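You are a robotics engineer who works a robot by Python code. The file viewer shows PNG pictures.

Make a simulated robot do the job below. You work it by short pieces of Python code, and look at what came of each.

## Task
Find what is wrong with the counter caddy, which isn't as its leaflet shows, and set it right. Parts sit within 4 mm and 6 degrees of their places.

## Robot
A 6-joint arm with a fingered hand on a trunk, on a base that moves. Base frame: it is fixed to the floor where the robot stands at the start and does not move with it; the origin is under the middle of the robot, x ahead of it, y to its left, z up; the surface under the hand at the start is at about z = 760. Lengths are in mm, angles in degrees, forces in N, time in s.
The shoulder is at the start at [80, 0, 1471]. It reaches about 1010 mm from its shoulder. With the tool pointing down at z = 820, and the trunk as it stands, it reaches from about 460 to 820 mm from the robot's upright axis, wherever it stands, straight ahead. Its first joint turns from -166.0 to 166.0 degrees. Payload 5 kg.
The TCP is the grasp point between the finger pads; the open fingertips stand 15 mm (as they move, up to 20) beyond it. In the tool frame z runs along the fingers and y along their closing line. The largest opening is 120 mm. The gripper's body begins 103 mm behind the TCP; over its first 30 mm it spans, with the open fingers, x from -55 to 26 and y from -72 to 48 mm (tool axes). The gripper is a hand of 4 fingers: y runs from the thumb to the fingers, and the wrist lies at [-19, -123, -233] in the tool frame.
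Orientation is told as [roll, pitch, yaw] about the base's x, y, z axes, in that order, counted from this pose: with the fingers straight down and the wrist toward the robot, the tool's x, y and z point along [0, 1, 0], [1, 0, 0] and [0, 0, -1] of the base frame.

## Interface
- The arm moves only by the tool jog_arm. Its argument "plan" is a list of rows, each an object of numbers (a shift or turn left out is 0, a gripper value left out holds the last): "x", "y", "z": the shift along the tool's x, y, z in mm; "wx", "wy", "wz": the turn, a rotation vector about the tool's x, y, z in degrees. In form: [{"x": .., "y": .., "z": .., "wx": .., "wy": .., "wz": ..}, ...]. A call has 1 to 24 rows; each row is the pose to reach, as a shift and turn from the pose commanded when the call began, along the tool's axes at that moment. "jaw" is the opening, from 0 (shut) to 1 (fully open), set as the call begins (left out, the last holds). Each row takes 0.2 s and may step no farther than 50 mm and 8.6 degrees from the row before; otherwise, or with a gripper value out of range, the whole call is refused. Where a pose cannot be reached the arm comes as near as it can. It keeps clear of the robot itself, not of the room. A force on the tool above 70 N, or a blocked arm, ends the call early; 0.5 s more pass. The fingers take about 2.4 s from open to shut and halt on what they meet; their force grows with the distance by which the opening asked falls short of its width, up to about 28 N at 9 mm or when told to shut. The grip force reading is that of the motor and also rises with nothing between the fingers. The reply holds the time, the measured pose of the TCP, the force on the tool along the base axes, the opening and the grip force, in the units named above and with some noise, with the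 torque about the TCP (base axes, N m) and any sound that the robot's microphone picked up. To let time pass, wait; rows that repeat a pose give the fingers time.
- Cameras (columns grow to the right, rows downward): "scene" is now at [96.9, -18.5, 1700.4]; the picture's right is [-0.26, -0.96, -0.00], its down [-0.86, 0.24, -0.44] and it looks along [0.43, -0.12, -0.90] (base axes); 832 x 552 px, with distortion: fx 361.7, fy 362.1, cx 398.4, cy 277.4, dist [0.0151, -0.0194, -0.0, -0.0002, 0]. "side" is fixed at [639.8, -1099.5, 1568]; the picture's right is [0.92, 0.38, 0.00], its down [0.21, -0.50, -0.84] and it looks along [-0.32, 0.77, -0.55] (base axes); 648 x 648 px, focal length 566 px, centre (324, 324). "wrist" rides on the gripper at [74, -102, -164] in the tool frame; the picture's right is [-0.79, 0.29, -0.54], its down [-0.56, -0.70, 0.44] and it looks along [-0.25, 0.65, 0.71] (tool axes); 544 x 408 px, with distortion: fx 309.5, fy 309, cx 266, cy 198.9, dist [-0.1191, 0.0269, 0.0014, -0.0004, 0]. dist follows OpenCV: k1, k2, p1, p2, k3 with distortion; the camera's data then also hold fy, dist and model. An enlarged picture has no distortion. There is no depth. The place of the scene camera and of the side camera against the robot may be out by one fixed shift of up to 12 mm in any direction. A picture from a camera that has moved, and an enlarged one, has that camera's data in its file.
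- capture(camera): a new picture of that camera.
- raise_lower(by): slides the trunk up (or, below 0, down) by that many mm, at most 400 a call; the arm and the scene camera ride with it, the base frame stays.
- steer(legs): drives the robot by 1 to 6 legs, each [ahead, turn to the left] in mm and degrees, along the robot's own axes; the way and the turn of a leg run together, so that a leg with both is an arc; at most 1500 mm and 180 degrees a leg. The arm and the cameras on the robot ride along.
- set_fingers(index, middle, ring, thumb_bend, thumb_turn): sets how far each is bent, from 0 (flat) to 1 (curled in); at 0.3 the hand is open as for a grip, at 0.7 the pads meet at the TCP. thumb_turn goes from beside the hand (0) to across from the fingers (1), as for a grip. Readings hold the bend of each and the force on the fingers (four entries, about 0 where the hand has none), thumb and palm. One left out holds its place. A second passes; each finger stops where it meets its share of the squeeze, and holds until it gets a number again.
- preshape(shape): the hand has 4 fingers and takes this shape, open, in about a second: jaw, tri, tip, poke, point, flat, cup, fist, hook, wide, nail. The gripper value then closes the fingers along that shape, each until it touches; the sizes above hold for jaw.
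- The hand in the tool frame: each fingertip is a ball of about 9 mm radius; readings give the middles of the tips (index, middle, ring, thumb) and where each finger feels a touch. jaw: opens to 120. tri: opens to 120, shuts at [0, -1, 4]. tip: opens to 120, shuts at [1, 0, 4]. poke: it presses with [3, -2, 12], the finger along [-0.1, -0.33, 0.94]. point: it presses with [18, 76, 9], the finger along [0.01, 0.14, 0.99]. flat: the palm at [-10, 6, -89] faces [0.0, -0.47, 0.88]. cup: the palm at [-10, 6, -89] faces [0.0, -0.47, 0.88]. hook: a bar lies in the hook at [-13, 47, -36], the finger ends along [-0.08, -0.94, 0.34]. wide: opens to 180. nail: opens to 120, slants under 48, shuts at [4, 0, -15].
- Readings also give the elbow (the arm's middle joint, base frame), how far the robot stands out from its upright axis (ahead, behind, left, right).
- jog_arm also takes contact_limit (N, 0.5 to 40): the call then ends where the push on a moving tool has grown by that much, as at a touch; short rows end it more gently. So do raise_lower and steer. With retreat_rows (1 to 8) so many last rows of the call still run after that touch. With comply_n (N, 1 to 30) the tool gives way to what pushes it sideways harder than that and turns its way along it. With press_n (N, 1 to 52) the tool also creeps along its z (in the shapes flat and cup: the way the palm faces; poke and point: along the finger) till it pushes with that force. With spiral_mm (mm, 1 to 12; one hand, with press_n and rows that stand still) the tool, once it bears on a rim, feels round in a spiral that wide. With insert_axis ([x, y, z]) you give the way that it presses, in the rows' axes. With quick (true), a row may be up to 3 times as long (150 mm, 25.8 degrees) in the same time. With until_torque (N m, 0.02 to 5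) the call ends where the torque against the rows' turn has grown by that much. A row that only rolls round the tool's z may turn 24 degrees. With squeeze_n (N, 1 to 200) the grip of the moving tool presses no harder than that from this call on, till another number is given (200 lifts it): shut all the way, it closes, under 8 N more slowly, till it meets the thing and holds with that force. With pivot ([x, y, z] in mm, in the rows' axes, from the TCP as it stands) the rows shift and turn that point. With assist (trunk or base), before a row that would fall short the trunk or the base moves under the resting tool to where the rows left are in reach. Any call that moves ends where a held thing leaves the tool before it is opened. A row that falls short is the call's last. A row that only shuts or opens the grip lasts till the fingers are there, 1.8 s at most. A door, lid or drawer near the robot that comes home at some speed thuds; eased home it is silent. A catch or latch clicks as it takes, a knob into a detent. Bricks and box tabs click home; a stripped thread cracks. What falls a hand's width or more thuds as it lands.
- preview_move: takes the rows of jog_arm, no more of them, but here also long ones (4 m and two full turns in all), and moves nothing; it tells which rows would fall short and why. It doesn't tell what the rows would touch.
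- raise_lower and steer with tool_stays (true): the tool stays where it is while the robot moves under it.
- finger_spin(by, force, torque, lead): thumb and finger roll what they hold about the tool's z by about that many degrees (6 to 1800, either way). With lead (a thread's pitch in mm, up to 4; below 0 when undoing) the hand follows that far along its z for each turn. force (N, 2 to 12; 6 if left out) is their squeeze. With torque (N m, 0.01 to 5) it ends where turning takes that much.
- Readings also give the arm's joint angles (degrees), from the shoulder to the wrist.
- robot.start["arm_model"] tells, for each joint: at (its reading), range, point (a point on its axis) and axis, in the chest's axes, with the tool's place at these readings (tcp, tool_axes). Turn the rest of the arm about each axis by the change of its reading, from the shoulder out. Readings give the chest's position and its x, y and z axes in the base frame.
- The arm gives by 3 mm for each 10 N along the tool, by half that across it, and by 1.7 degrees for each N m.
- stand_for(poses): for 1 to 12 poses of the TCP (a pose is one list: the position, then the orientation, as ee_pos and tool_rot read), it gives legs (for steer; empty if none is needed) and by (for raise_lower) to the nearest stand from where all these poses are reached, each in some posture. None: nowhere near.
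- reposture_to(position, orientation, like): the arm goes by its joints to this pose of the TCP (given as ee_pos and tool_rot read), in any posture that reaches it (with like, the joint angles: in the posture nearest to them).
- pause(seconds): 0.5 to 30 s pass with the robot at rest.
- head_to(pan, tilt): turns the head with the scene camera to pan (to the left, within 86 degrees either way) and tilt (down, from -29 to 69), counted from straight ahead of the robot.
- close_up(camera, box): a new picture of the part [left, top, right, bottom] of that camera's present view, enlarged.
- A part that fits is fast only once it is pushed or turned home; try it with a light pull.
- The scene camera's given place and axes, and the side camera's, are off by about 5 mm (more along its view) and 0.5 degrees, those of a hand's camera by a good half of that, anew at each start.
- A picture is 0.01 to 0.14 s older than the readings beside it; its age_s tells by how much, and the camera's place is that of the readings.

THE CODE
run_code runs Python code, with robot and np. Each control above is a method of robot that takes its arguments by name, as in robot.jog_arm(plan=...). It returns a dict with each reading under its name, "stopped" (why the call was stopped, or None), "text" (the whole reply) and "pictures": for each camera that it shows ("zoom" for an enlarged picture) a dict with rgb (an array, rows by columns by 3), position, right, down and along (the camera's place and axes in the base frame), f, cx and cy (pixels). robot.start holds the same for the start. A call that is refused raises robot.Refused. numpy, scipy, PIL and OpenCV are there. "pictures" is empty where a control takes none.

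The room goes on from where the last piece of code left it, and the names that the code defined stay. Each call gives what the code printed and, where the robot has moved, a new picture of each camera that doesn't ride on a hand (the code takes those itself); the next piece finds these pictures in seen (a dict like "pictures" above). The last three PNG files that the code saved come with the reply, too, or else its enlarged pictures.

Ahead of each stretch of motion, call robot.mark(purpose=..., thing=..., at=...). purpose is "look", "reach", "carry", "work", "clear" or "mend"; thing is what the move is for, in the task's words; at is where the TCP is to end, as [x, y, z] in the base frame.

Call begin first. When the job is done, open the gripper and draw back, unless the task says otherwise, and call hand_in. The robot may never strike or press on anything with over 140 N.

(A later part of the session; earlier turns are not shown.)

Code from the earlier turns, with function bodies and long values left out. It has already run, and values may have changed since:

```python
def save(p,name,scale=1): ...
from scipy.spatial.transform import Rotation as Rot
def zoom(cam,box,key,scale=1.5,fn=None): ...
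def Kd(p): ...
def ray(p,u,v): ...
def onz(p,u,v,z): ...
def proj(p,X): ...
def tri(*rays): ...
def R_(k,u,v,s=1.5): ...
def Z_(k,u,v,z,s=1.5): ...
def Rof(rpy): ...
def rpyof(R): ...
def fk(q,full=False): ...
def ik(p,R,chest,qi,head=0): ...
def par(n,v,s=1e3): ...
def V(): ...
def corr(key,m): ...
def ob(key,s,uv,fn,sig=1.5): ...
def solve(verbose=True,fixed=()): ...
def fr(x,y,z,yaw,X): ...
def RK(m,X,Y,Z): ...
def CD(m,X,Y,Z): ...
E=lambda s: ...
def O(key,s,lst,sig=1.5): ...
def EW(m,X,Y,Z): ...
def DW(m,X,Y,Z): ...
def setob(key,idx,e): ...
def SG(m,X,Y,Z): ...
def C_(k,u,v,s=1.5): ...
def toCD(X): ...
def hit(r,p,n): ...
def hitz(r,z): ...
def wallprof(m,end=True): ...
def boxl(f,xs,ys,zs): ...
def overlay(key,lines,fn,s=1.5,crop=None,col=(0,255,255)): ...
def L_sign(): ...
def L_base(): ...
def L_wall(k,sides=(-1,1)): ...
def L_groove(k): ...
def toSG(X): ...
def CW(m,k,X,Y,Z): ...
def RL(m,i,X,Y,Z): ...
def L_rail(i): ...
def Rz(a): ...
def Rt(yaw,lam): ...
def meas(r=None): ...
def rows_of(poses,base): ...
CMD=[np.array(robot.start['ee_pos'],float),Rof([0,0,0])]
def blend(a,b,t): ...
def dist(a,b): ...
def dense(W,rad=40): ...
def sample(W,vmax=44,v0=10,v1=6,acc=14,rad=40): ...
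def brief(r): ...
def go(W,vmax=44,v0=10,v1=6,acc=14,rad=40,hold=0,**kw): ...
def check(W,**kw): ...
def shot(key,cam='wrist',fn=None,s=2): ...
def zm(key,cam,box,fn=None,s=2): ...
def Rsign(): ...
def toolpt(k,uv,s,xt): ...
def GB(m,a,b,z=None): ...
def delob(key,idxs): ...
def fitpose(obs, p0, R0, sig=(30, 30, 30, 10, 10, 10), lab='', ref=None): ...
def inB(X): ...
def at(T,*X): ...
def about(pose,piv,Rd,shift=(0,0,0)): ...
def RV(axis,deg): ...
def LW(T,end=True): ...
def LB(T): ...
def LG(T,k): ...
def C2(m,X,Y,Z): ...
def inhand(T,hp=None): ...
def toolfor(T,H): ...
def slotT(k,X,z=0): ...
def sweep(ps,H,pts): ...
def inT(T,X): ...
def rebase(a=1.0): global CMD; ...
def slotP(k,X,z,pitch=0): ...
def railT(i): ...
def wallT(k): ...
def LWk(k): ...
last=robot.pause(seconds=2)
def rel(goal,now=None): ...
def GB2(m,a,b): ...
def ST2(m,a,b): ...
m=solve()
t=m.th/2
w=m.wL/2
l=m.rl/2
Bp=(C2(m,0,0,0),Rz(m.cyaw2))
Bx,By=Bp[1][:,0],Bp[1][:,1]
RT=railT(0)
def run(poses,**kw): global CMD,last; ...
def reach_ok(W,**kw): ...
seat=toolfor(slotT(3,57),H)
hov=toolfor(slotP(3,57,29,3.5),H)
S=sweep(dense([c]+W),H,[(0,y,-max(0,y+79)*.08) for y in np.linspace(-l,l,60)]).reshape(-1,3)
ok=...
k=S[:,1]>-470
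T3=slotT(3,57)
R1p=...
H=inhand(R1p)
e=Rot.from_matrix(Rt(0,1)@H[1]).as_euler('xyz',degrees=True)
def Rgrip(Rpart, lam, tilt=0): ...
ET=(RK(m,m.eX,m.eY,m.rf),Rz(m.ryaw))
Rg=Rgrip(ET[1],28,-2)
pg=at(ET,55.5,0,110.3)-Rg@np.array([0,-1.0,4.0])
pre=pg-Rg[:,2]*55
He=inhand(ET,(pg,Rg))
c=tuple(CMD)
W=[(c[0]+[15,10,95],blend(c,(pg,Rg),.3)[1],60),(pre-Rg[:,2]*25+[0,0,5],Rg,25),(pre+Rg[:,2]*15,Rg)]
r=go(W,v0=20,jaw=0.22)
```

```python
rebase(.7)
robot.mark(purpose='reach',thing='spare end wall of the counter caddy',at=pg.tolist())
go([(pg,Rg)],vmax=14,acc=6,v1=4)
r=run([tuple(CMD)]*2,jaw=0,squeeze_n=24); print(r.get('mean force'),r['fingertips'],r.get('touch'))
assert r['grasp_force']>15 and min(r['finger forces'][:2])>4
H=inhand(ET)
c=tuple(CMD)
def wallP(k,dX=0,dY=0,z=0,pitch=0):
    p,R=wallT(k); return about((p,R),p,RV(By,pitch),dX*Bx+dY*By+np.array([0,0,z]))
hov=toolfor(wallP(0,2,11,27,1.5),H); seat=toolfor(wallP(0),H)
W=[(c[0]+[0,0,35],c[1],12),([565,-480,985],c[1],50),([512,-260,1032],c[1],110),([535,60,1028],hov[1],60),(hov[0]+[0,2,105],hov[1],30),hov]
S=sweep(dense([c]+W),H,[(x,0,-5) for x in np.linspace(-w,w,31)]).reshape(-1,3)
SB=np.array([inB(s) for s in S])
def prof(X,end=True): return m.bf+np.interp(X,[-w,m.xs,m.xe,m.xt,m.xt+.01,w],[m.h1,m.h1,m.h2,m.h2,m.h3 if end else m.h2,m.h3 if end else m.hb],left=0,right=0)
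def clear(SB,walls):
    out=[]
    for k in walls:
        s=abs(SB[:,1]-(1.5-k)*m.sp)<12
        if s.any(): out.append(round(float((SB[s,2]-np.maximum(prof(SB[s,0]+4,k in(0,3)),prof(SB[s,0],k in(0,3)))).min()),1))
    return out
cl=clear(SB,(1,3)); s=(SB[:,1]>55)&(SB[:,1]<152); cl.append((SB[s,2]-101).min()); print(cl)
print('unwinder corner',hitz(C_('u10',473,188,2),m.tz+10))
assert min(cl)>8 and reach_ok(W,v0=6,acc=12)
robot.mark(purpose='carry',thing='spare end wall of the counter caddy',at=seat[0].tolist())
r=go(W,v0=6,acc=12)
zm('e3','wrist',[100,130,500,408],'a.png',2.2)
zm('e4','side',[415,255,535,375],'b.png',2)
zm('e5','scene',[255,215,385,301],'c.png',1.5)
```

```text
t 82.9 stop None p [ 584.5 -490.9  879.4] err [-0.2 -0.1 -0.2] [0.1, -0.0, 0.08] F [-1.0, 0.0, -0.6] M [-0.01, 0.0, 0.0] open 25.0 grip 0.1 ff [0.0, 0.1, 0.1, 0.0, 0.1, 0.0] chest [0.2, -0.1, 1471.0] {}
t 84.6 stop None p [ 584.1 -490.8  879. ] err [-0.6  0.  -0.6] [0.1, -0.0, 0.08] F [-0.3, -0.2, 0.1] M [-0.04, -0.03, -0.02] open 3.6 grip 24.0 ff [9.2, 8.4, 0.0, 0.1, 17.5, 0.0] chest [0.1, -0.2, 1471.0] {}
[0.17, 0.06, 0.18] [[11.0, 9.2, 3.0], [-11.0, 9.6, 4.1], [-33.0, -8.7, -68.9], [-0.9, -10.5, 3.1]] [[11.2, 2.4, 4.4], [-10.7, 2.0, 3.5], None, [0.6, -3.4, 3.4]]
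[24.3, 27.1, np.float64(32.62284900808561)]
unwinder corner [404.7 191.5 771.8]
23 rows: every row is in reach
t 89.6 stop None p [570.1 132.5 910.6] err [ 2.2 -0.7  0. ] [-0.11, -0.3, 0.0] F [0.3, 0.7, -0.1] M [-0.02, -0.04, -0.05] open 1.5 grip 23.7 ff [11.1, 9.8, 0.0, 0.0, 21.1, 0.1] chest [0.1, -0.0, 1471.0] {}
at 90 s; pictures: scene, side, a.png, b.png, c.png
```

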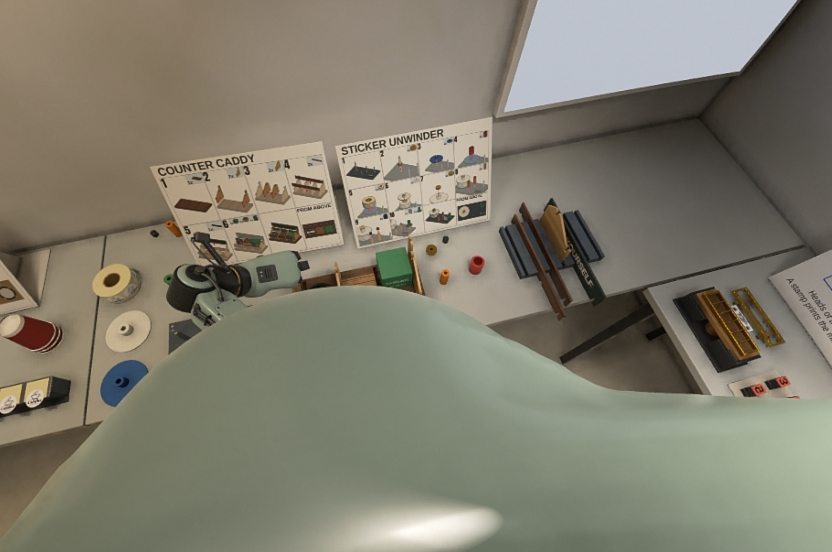

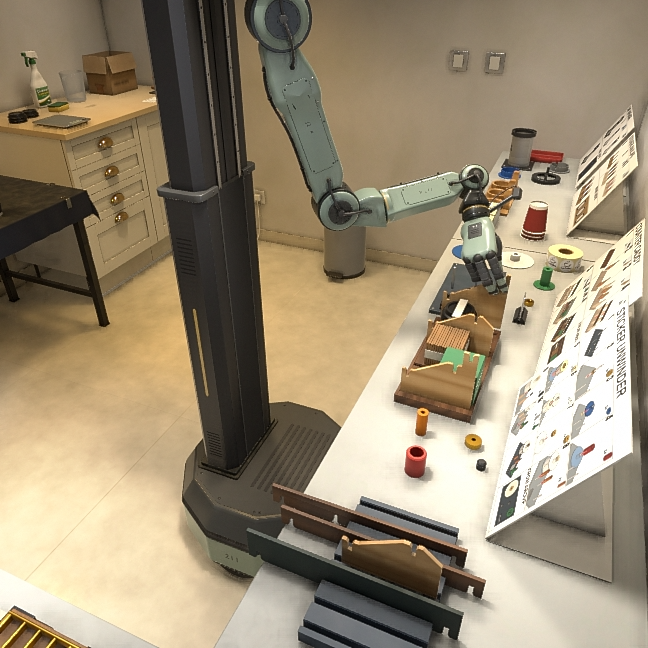

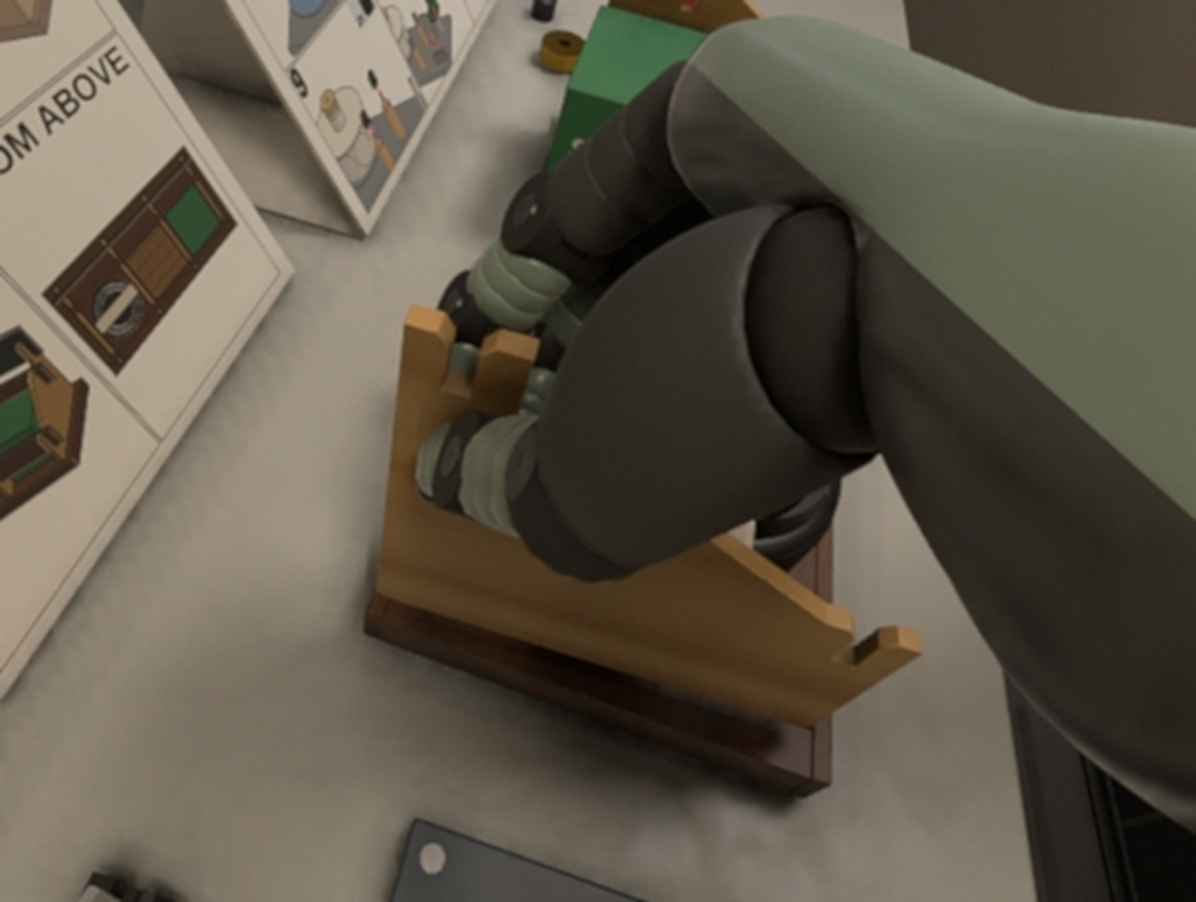

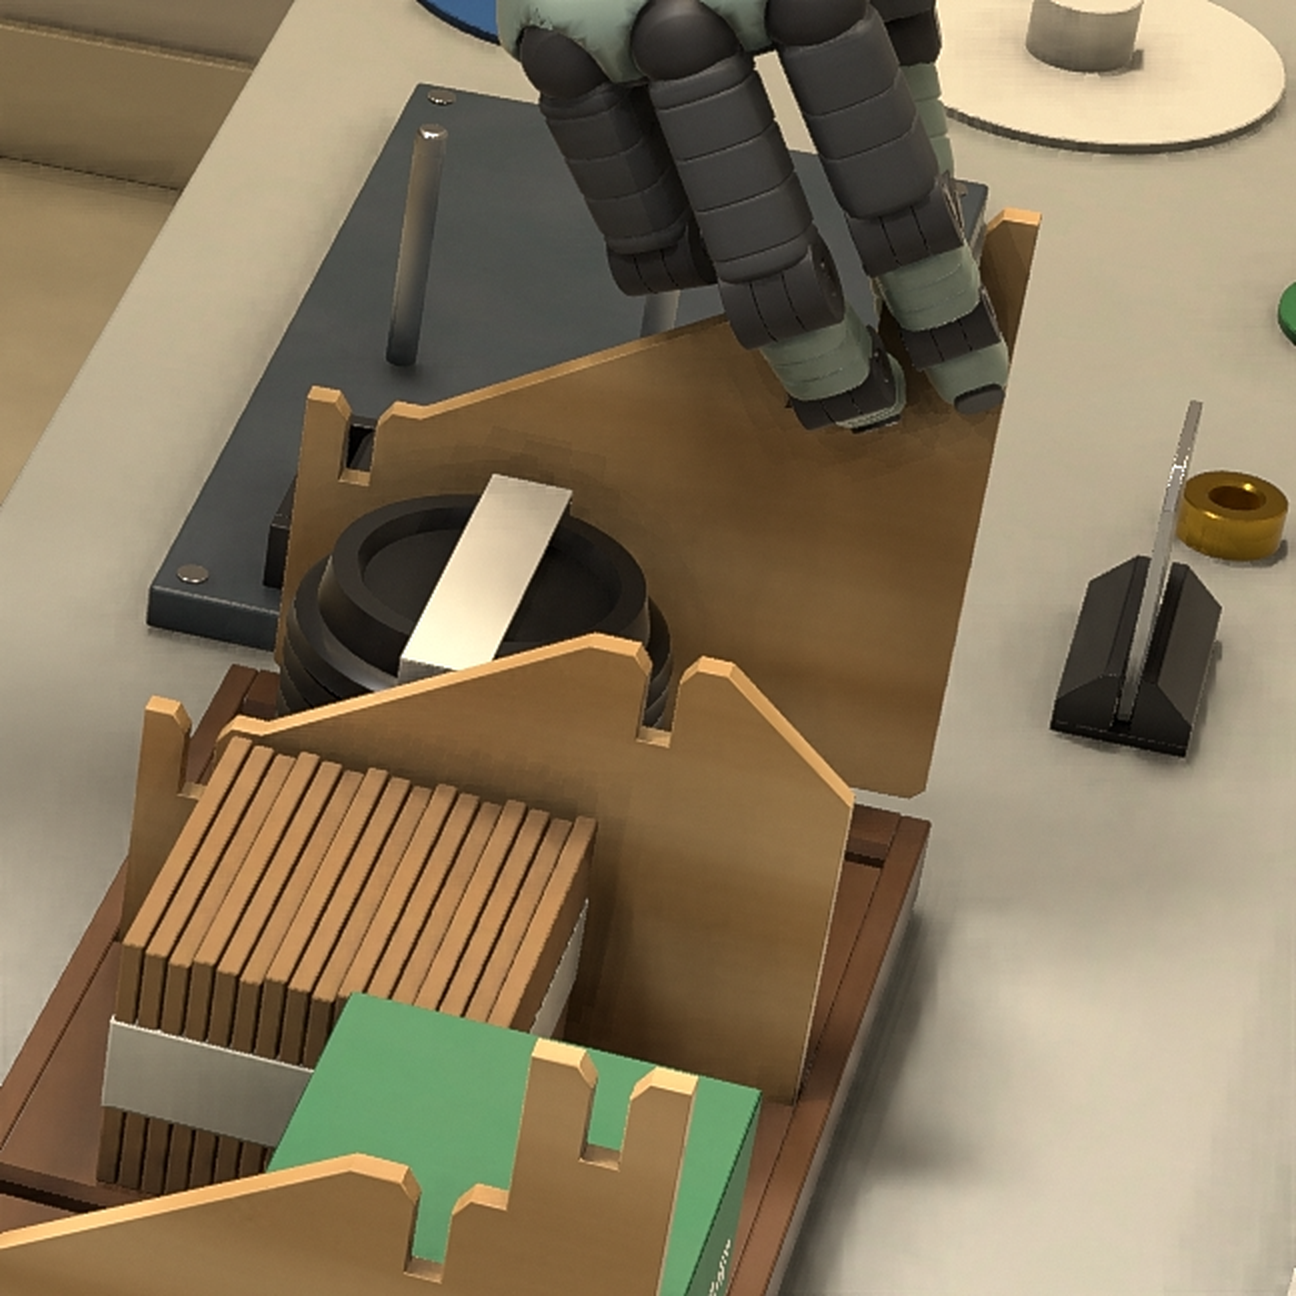

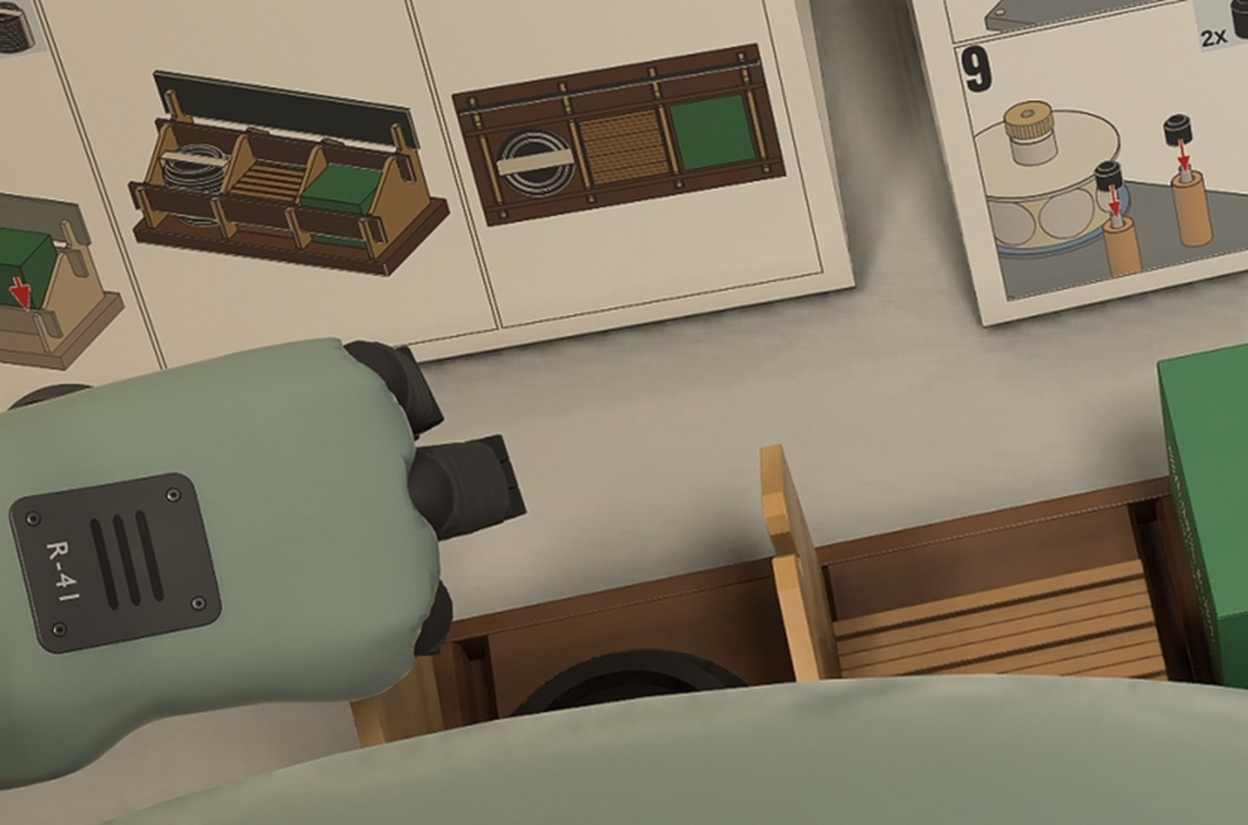

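```python
Bl=fitpose([('e3',2.2,(371,598),(m.bD/2,m.bL/2,m.bH),3),('e3',2.2,(364,632),(m.bD/2,m.bL/2,0),3),('e3',2.2,(831,785),(-m.bD/2,m.bL/2,m.bH),2),('e3',2.2,(811,779),(-m.gx,m.bL/2,m.bH),2),('e3',2.2,(797,797),(-m.bD/2,m.bL/2,0),3),
  ('e4',2,(233,664),(-m.bD/2,m.bL/2,m.bH)),('e4',2,(931,822),(m.bD/2,m.bL/2,m.bH)),('e4',2,(886,843),(m.gx,1.5*m.sp+m.gc,m.bH)),('e4',2,(880,866),(m.gx,1.5*m.sp-m.gc,m.bH))],*Bp,sig=(3,3,1.5,.05,.05,.15),lab='base',ref=Bp[1]); print(inB(Bl[0]))
ch=3.5
Ep=fitpose([('e4',2,(308,400),(-w,-t,m.h1)),('e4',2,(339,481),(m.n1-m.nw/2,-t,m.h1-m.nd)),('e4',2,(368,486),(m.n1+m.nw/2,-t,m.h1-m.nd)),('e4',2,(418,418),(m.xs,-t,m.h1)),('e4',2,(1039,226),(w,-t,m.h3)),('e4',2,(911,798),(w-ch,-t,0),3),
  ('e3',2.2,(404,322),(w,t,m.h3),3),('e3',2.2,(534,363),(m.xt,t,m.h3),3),('e3',2.2,(921,654),(-w,t,m.h1),3),('e3',2.2,(385,597),(w-ch,t,0),3),('e3',2.2,(812,727),(-w+ch,t,0),3)],*wallP(0,2,11,27,1.5),lab='end wall',ref=Bp[1])
print('foot',inT(Bl,at(Ep,-w,0,0)),inT(Bl,at(Ep,w,0,0)),'top',inT(Bl,at(Ep,60,0,148)),'groove',1.5*m.sp)
H=inhand(Ep); print('in hand',H[0],'change',np.degrees(Rot.from_matrix(meas()[1]@H[1]@He[1].T@meas()[1].T).as_rotvec()),'TCP in wall',-H[1].T@H[0])
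print('lids band',[inB(tri(C_('u6',*a,2.2),C_('e4',*b,2))[0]) for a,b in [((341,119),(401,659))]],[inB(hitz(C_('e4',*b,2),m.tz+101)) for b in [(493,474),(572,490),(401,659)]])
overlay('e3',[[at(Ep,x,t,z) for x,z in wallprof(m)]]+LB(Bl)+LG(Bl,0),'a.png',2.2)
```

```text
base p [503.8 -24.  761.7] rot xyz [-0.0, -0.02, -0.1] sd [0.42, 0.34, 0.38, 0.05, 0.05, 0.14] res [4.6, 0.6, 1.3, 1.4, 3.2, 0.5, 0.9, 2.2, 1.5]
[-0.3  0.2 -0.1]
end wall p [515.3 135.6 794.7] rot xyz [0.65, 0.04, 2.61] sd [0.29, 0.6, 0.26, 0.35, 0.16, 0.3] res [0.6, 0.3, 0.2, 1.8, 0.8, 1.8, 0.8, 0.5, 1.0, 0.9, 4.0]
foot [-69.3 156.4  33.1] [ 79.9 163.5  32.9] top [ 65.6 161.1 180.9] groove 149.54139793592586
in hand [-101.2   -5.3   78.6] change [ 0.6 -1.1  2.5] TCP in wall [ 54.6  -2.3 116. ]
lids band [array([-23.1,  58.2, 102.8])] [array([-24. , 146.1, 101. ]), array([ -6.2, 146.3, 101. ]), array([-23.8,  60.2, 101. ])]
at 90 s; pictures: a.png
```

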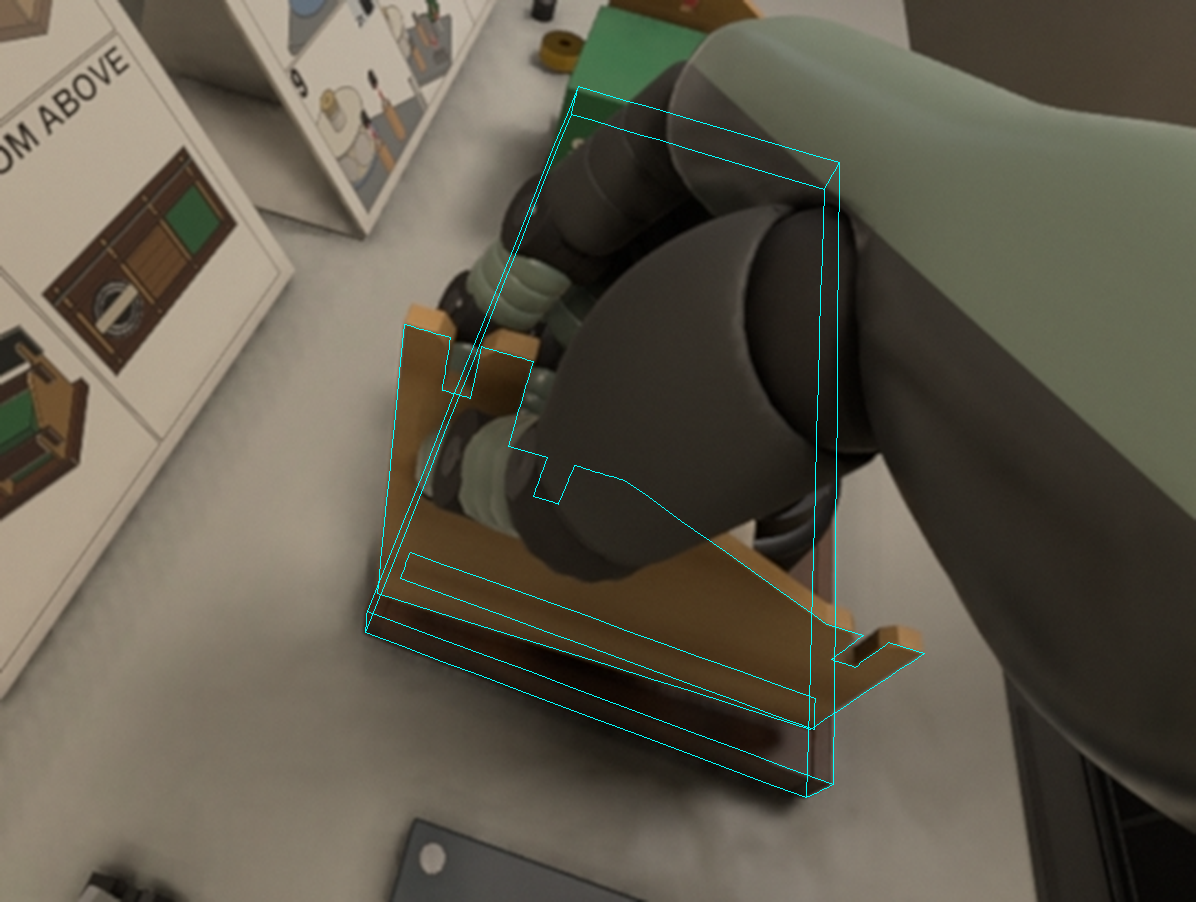

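```python
off=Bl[0]-Bp[0]
def shiftT(T,d): return T[0]+d,T[1]
tg=rel(toolfor(shiftT(wallP(0,1.2,0.3,15.5,-0.3),off),H))
r=go([tg],vmax=8,v0=6,v1=4,acc=3)
zm('e6','wrist',[190,220,430,400],'a.png',2.2)
zm('e7','side',[415,255,535,375],'b.png',2)
zm('e8','scene',[275,255,345,301],'c.png',1.5)
```

```text
t 90.6 stop None p [564.3 122.2 901.2] err [ 2.   0.1 -2.2] [-0.0, -0.4, -0.16] F [-0.2, -0.3, -0.3] M [-0.01, -0.02, -0.01] open 1.5 grip 24.1 ff [11.2, 10.0, 0.0, 0.0, 21.1, 0.0] chest [-0.0, 0.1, 1471.0] {}
at 91 s; pictures: scene, side, a.png, b.png, c.png
```

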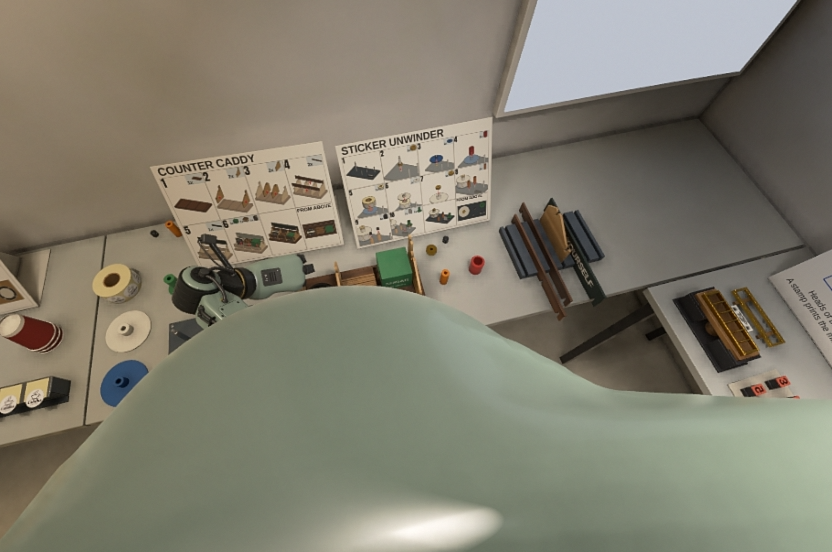

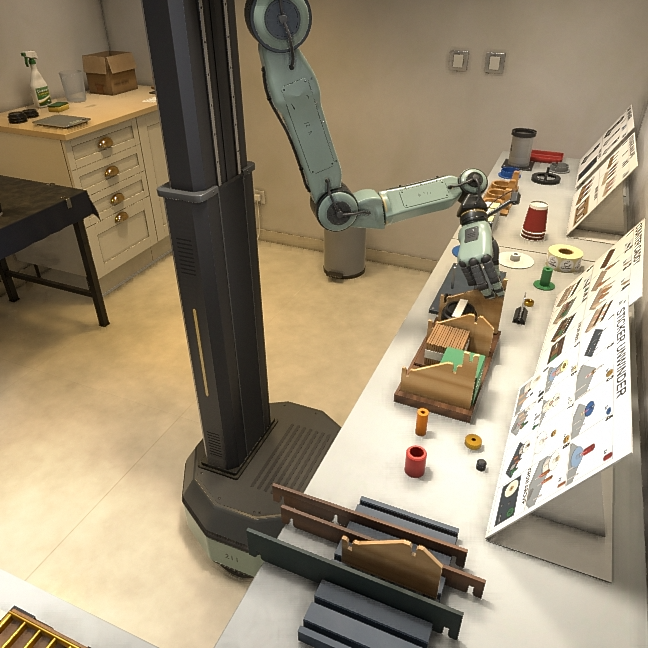

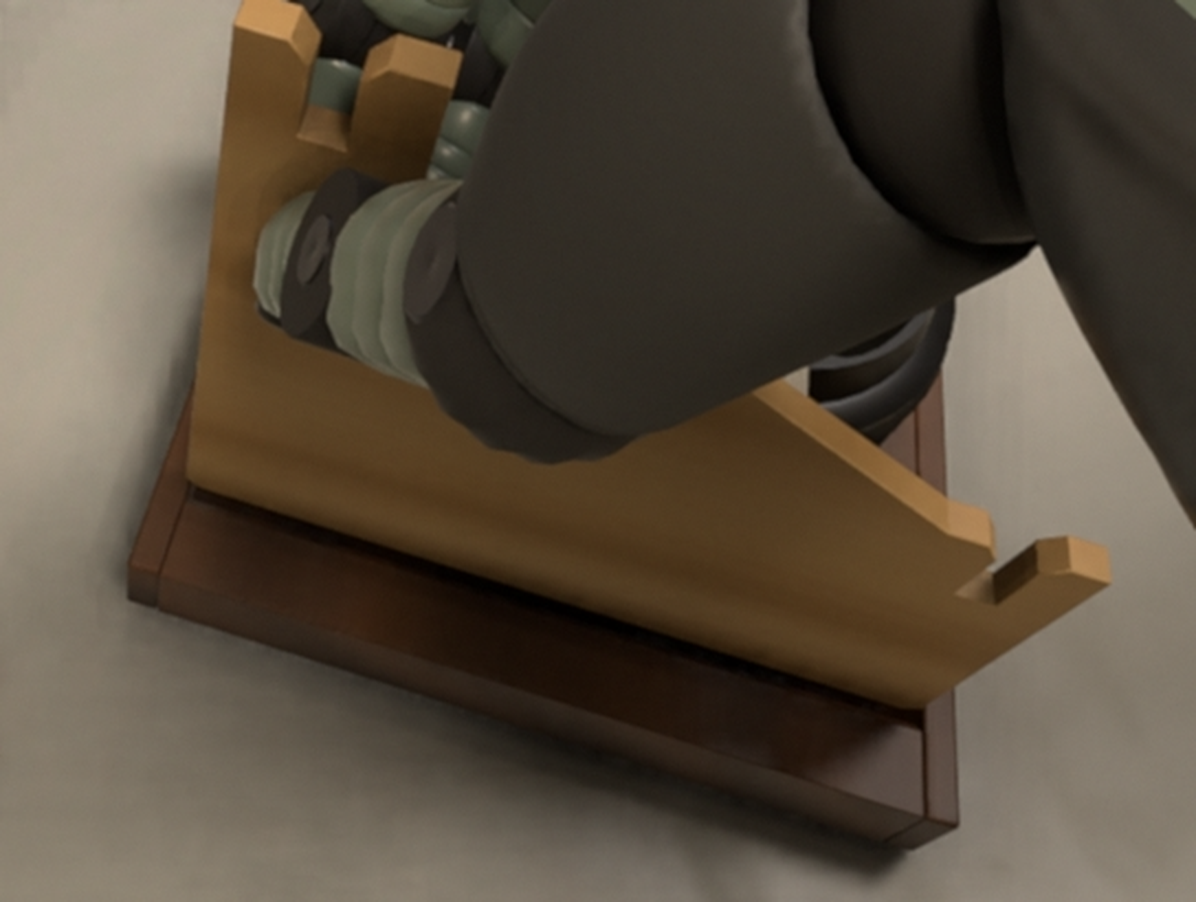

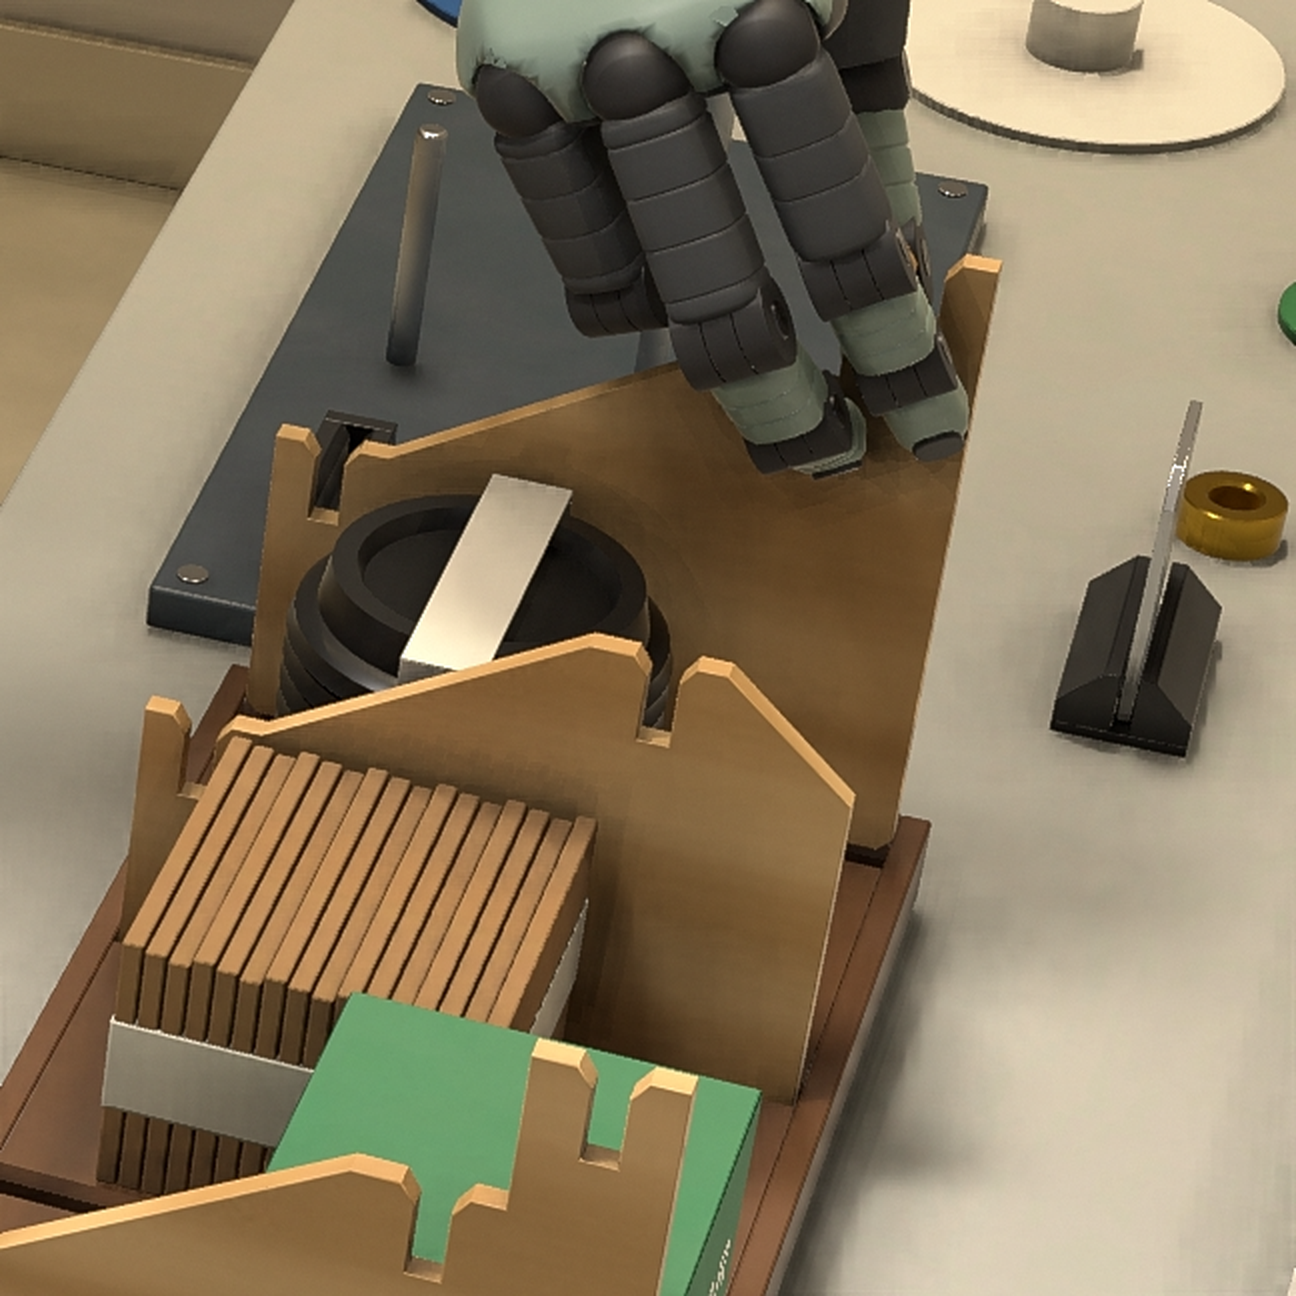

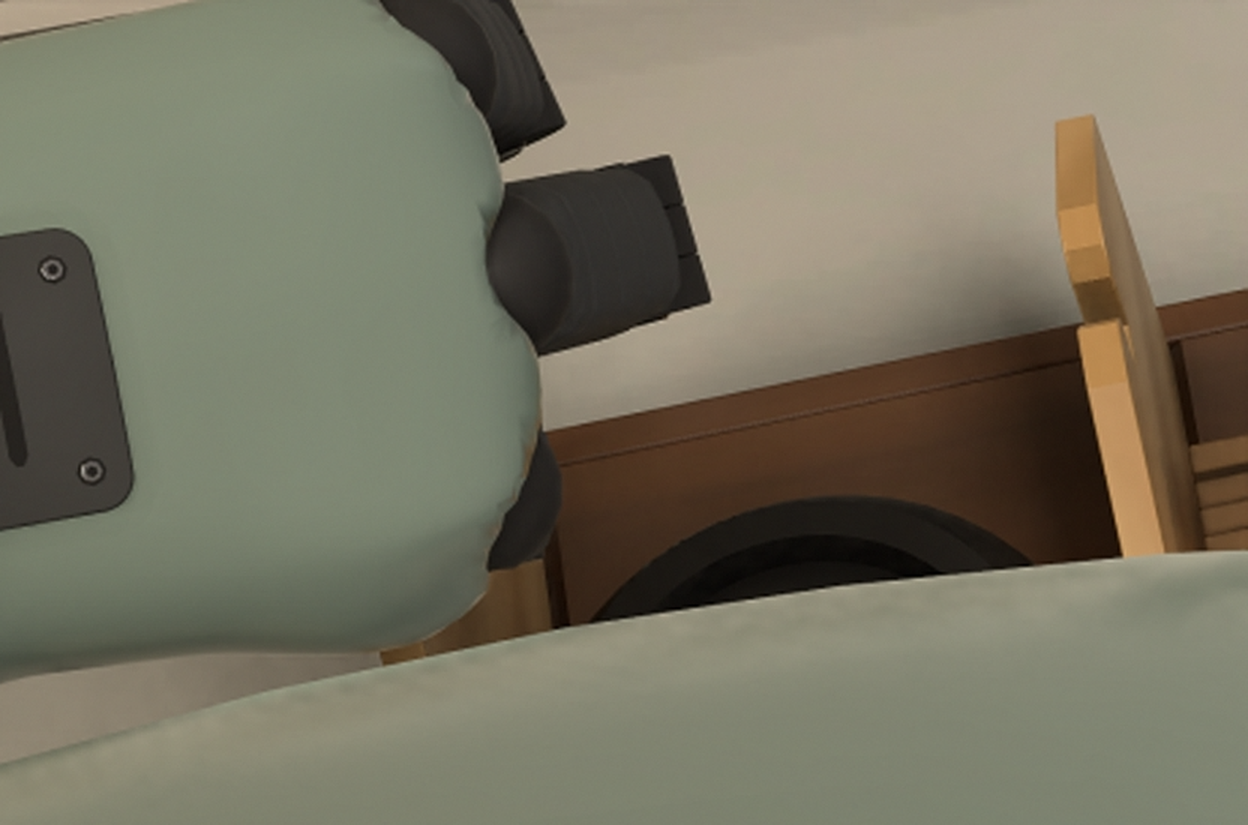

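```python
Bl=fitpose([('e6',2.2,(129,566),(m.bD/2,m.bL/2,m.bH),3),('e6',2.2,(959,824),(-m.bD/2,m.bL/2,m.bH),3),('e6',2.2,(925,818),(-m.gx,m.bL/2,m.bH),3),('e6',2.2,(923,730),(-m.gx,1.5*m.sp+m.gc,m.bH),3),('e6',2.2,(187,499),(m.gx,1.5*m.sp+m.gc,m.bH),3),
  ('e7',2,(233,664),(-m.bD/2,m.bL/2,m.bH)),('e7',2,(931,822),(m.bD/2,m.bL/2,m.bH)),('e7',2,(880,866),(m.gx,1.5*m.sp-m.gc,m.bH))],*Bp,sig=(3,3,1.5,.05,.05,.15),lab='base',ref=Bp[1]); print(inB(Bl[0]))
Ep=fitpose([('e7',2,(276,437),(-w,-t,m.h1)),('e7',2,(307,520),(m.n1-m.nw/2,-t,m.h1-m.nd)),('e7',2,(337,525),(m.n1+m.nw/2,-t,m.h1-m.nd)),('e7',2,(387,459),(m.xs,-t,m.h1)),('e7',2,(998,274),(w,-t,m.h3)),('e7',2,(877,850),(w-ch,-t,0),3),
  ('e6',2.2,(233,26),(w,t,m.h3),4),('e6',2.2,(454,88),(m.xt,t,m.h3),4),('e6',2.2,(1110,584),(-w,t,m.h1),4),('e6',2.2,(197,486),(w-ch,t,0),4),('e6',2.2,(921,710),(-w+ch,t,0),4)],*wallP(0,1,0,15,0),lab='end wall',ref=Bp[1])
f0,f1=inT(Bl,at(Ep,-w,0,0)),inT(Bl,at(Ep,w,0,0)); print('foot',f0,f1,'top',inT(Bl,at(Ep,60,0,148)),'groove',1.5*m.sp)
dX=0.7-(f0[0]+f1[0])/2; dY=1.5*m.sp-(f0[1]+f1[1])/2; dz=m.bf-(f0[2]+f1[2])/2
print(dX,dY,dz)
assert abs(dX)<2.5 and abs(dY)<2.5 and abs(f0[1]-f1[1])<2.5
c=tuple(CMD); d=dX*Bx+dY*By
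r=go([(c[0]+d+[0,0,-2],c[1],1),(c[0]+d+[0,0,dz*.6],c[1],2),(c[0]+d-.4*Bx+[0,0,dz+.3],c[1])],vmax=3.5,v0=3,v1=2,acc=2,hold=2,contact_limit=4); print(r.get('mean force'))
zm('e9','side',[415,255,535,375]); overlay('e9',LWk(0),'b.png',2)
zm('e10','wrist',[190,220,430,400],'a.png',2)
```

```text
base p [504.3 -24.  761.6] rot xyz [-0.0, -0.0, 0.04] sd [0.36, 0.24, 0.34, 0.05, 0.05, 0.11] res [0.8, 1.2, 0.8, 0.2, 0.6, 0.1, 0.8, 1.7]
[ 0.2  0.3 -0.2]
end wall p [511.  125.7 787.3] rot xyz [0.25, -0.4, 0.0] sd [0.27, 0.52, 0.24, 0.29, 0.14, 0.26] res [0.2, 0.7, 0.1, 0.8, 0.7, 2.2, 0.3, 0.4, 0.8, 2.0, 4.5]
foot [-73.5 149.9  25.3] [ 75.9 149.8  26.3] top [ 60.2 149.2 174.2] groove 149.54139793592586
-0.5318203882660726 -0.34292602923980553 -15.863722224056662
t 92.3 stop None p [563.1 122.4 886.5] err [ 1.7  0.6 -1.3] [-0.0, -0.4, -0.06] F [0.3, -0.8, -0.3] M [0.0, -0.05, 0.0] open 1.7 grip 24.3 ff [12.3, 9.4, 0.0, 0.0, 21.6, 0.0] chest [0.2, 0.2, 1471.0] {}
[-0.04, -0.01, -0.41]
at 92 s; pictures: scene, side, b.png, a.png
```

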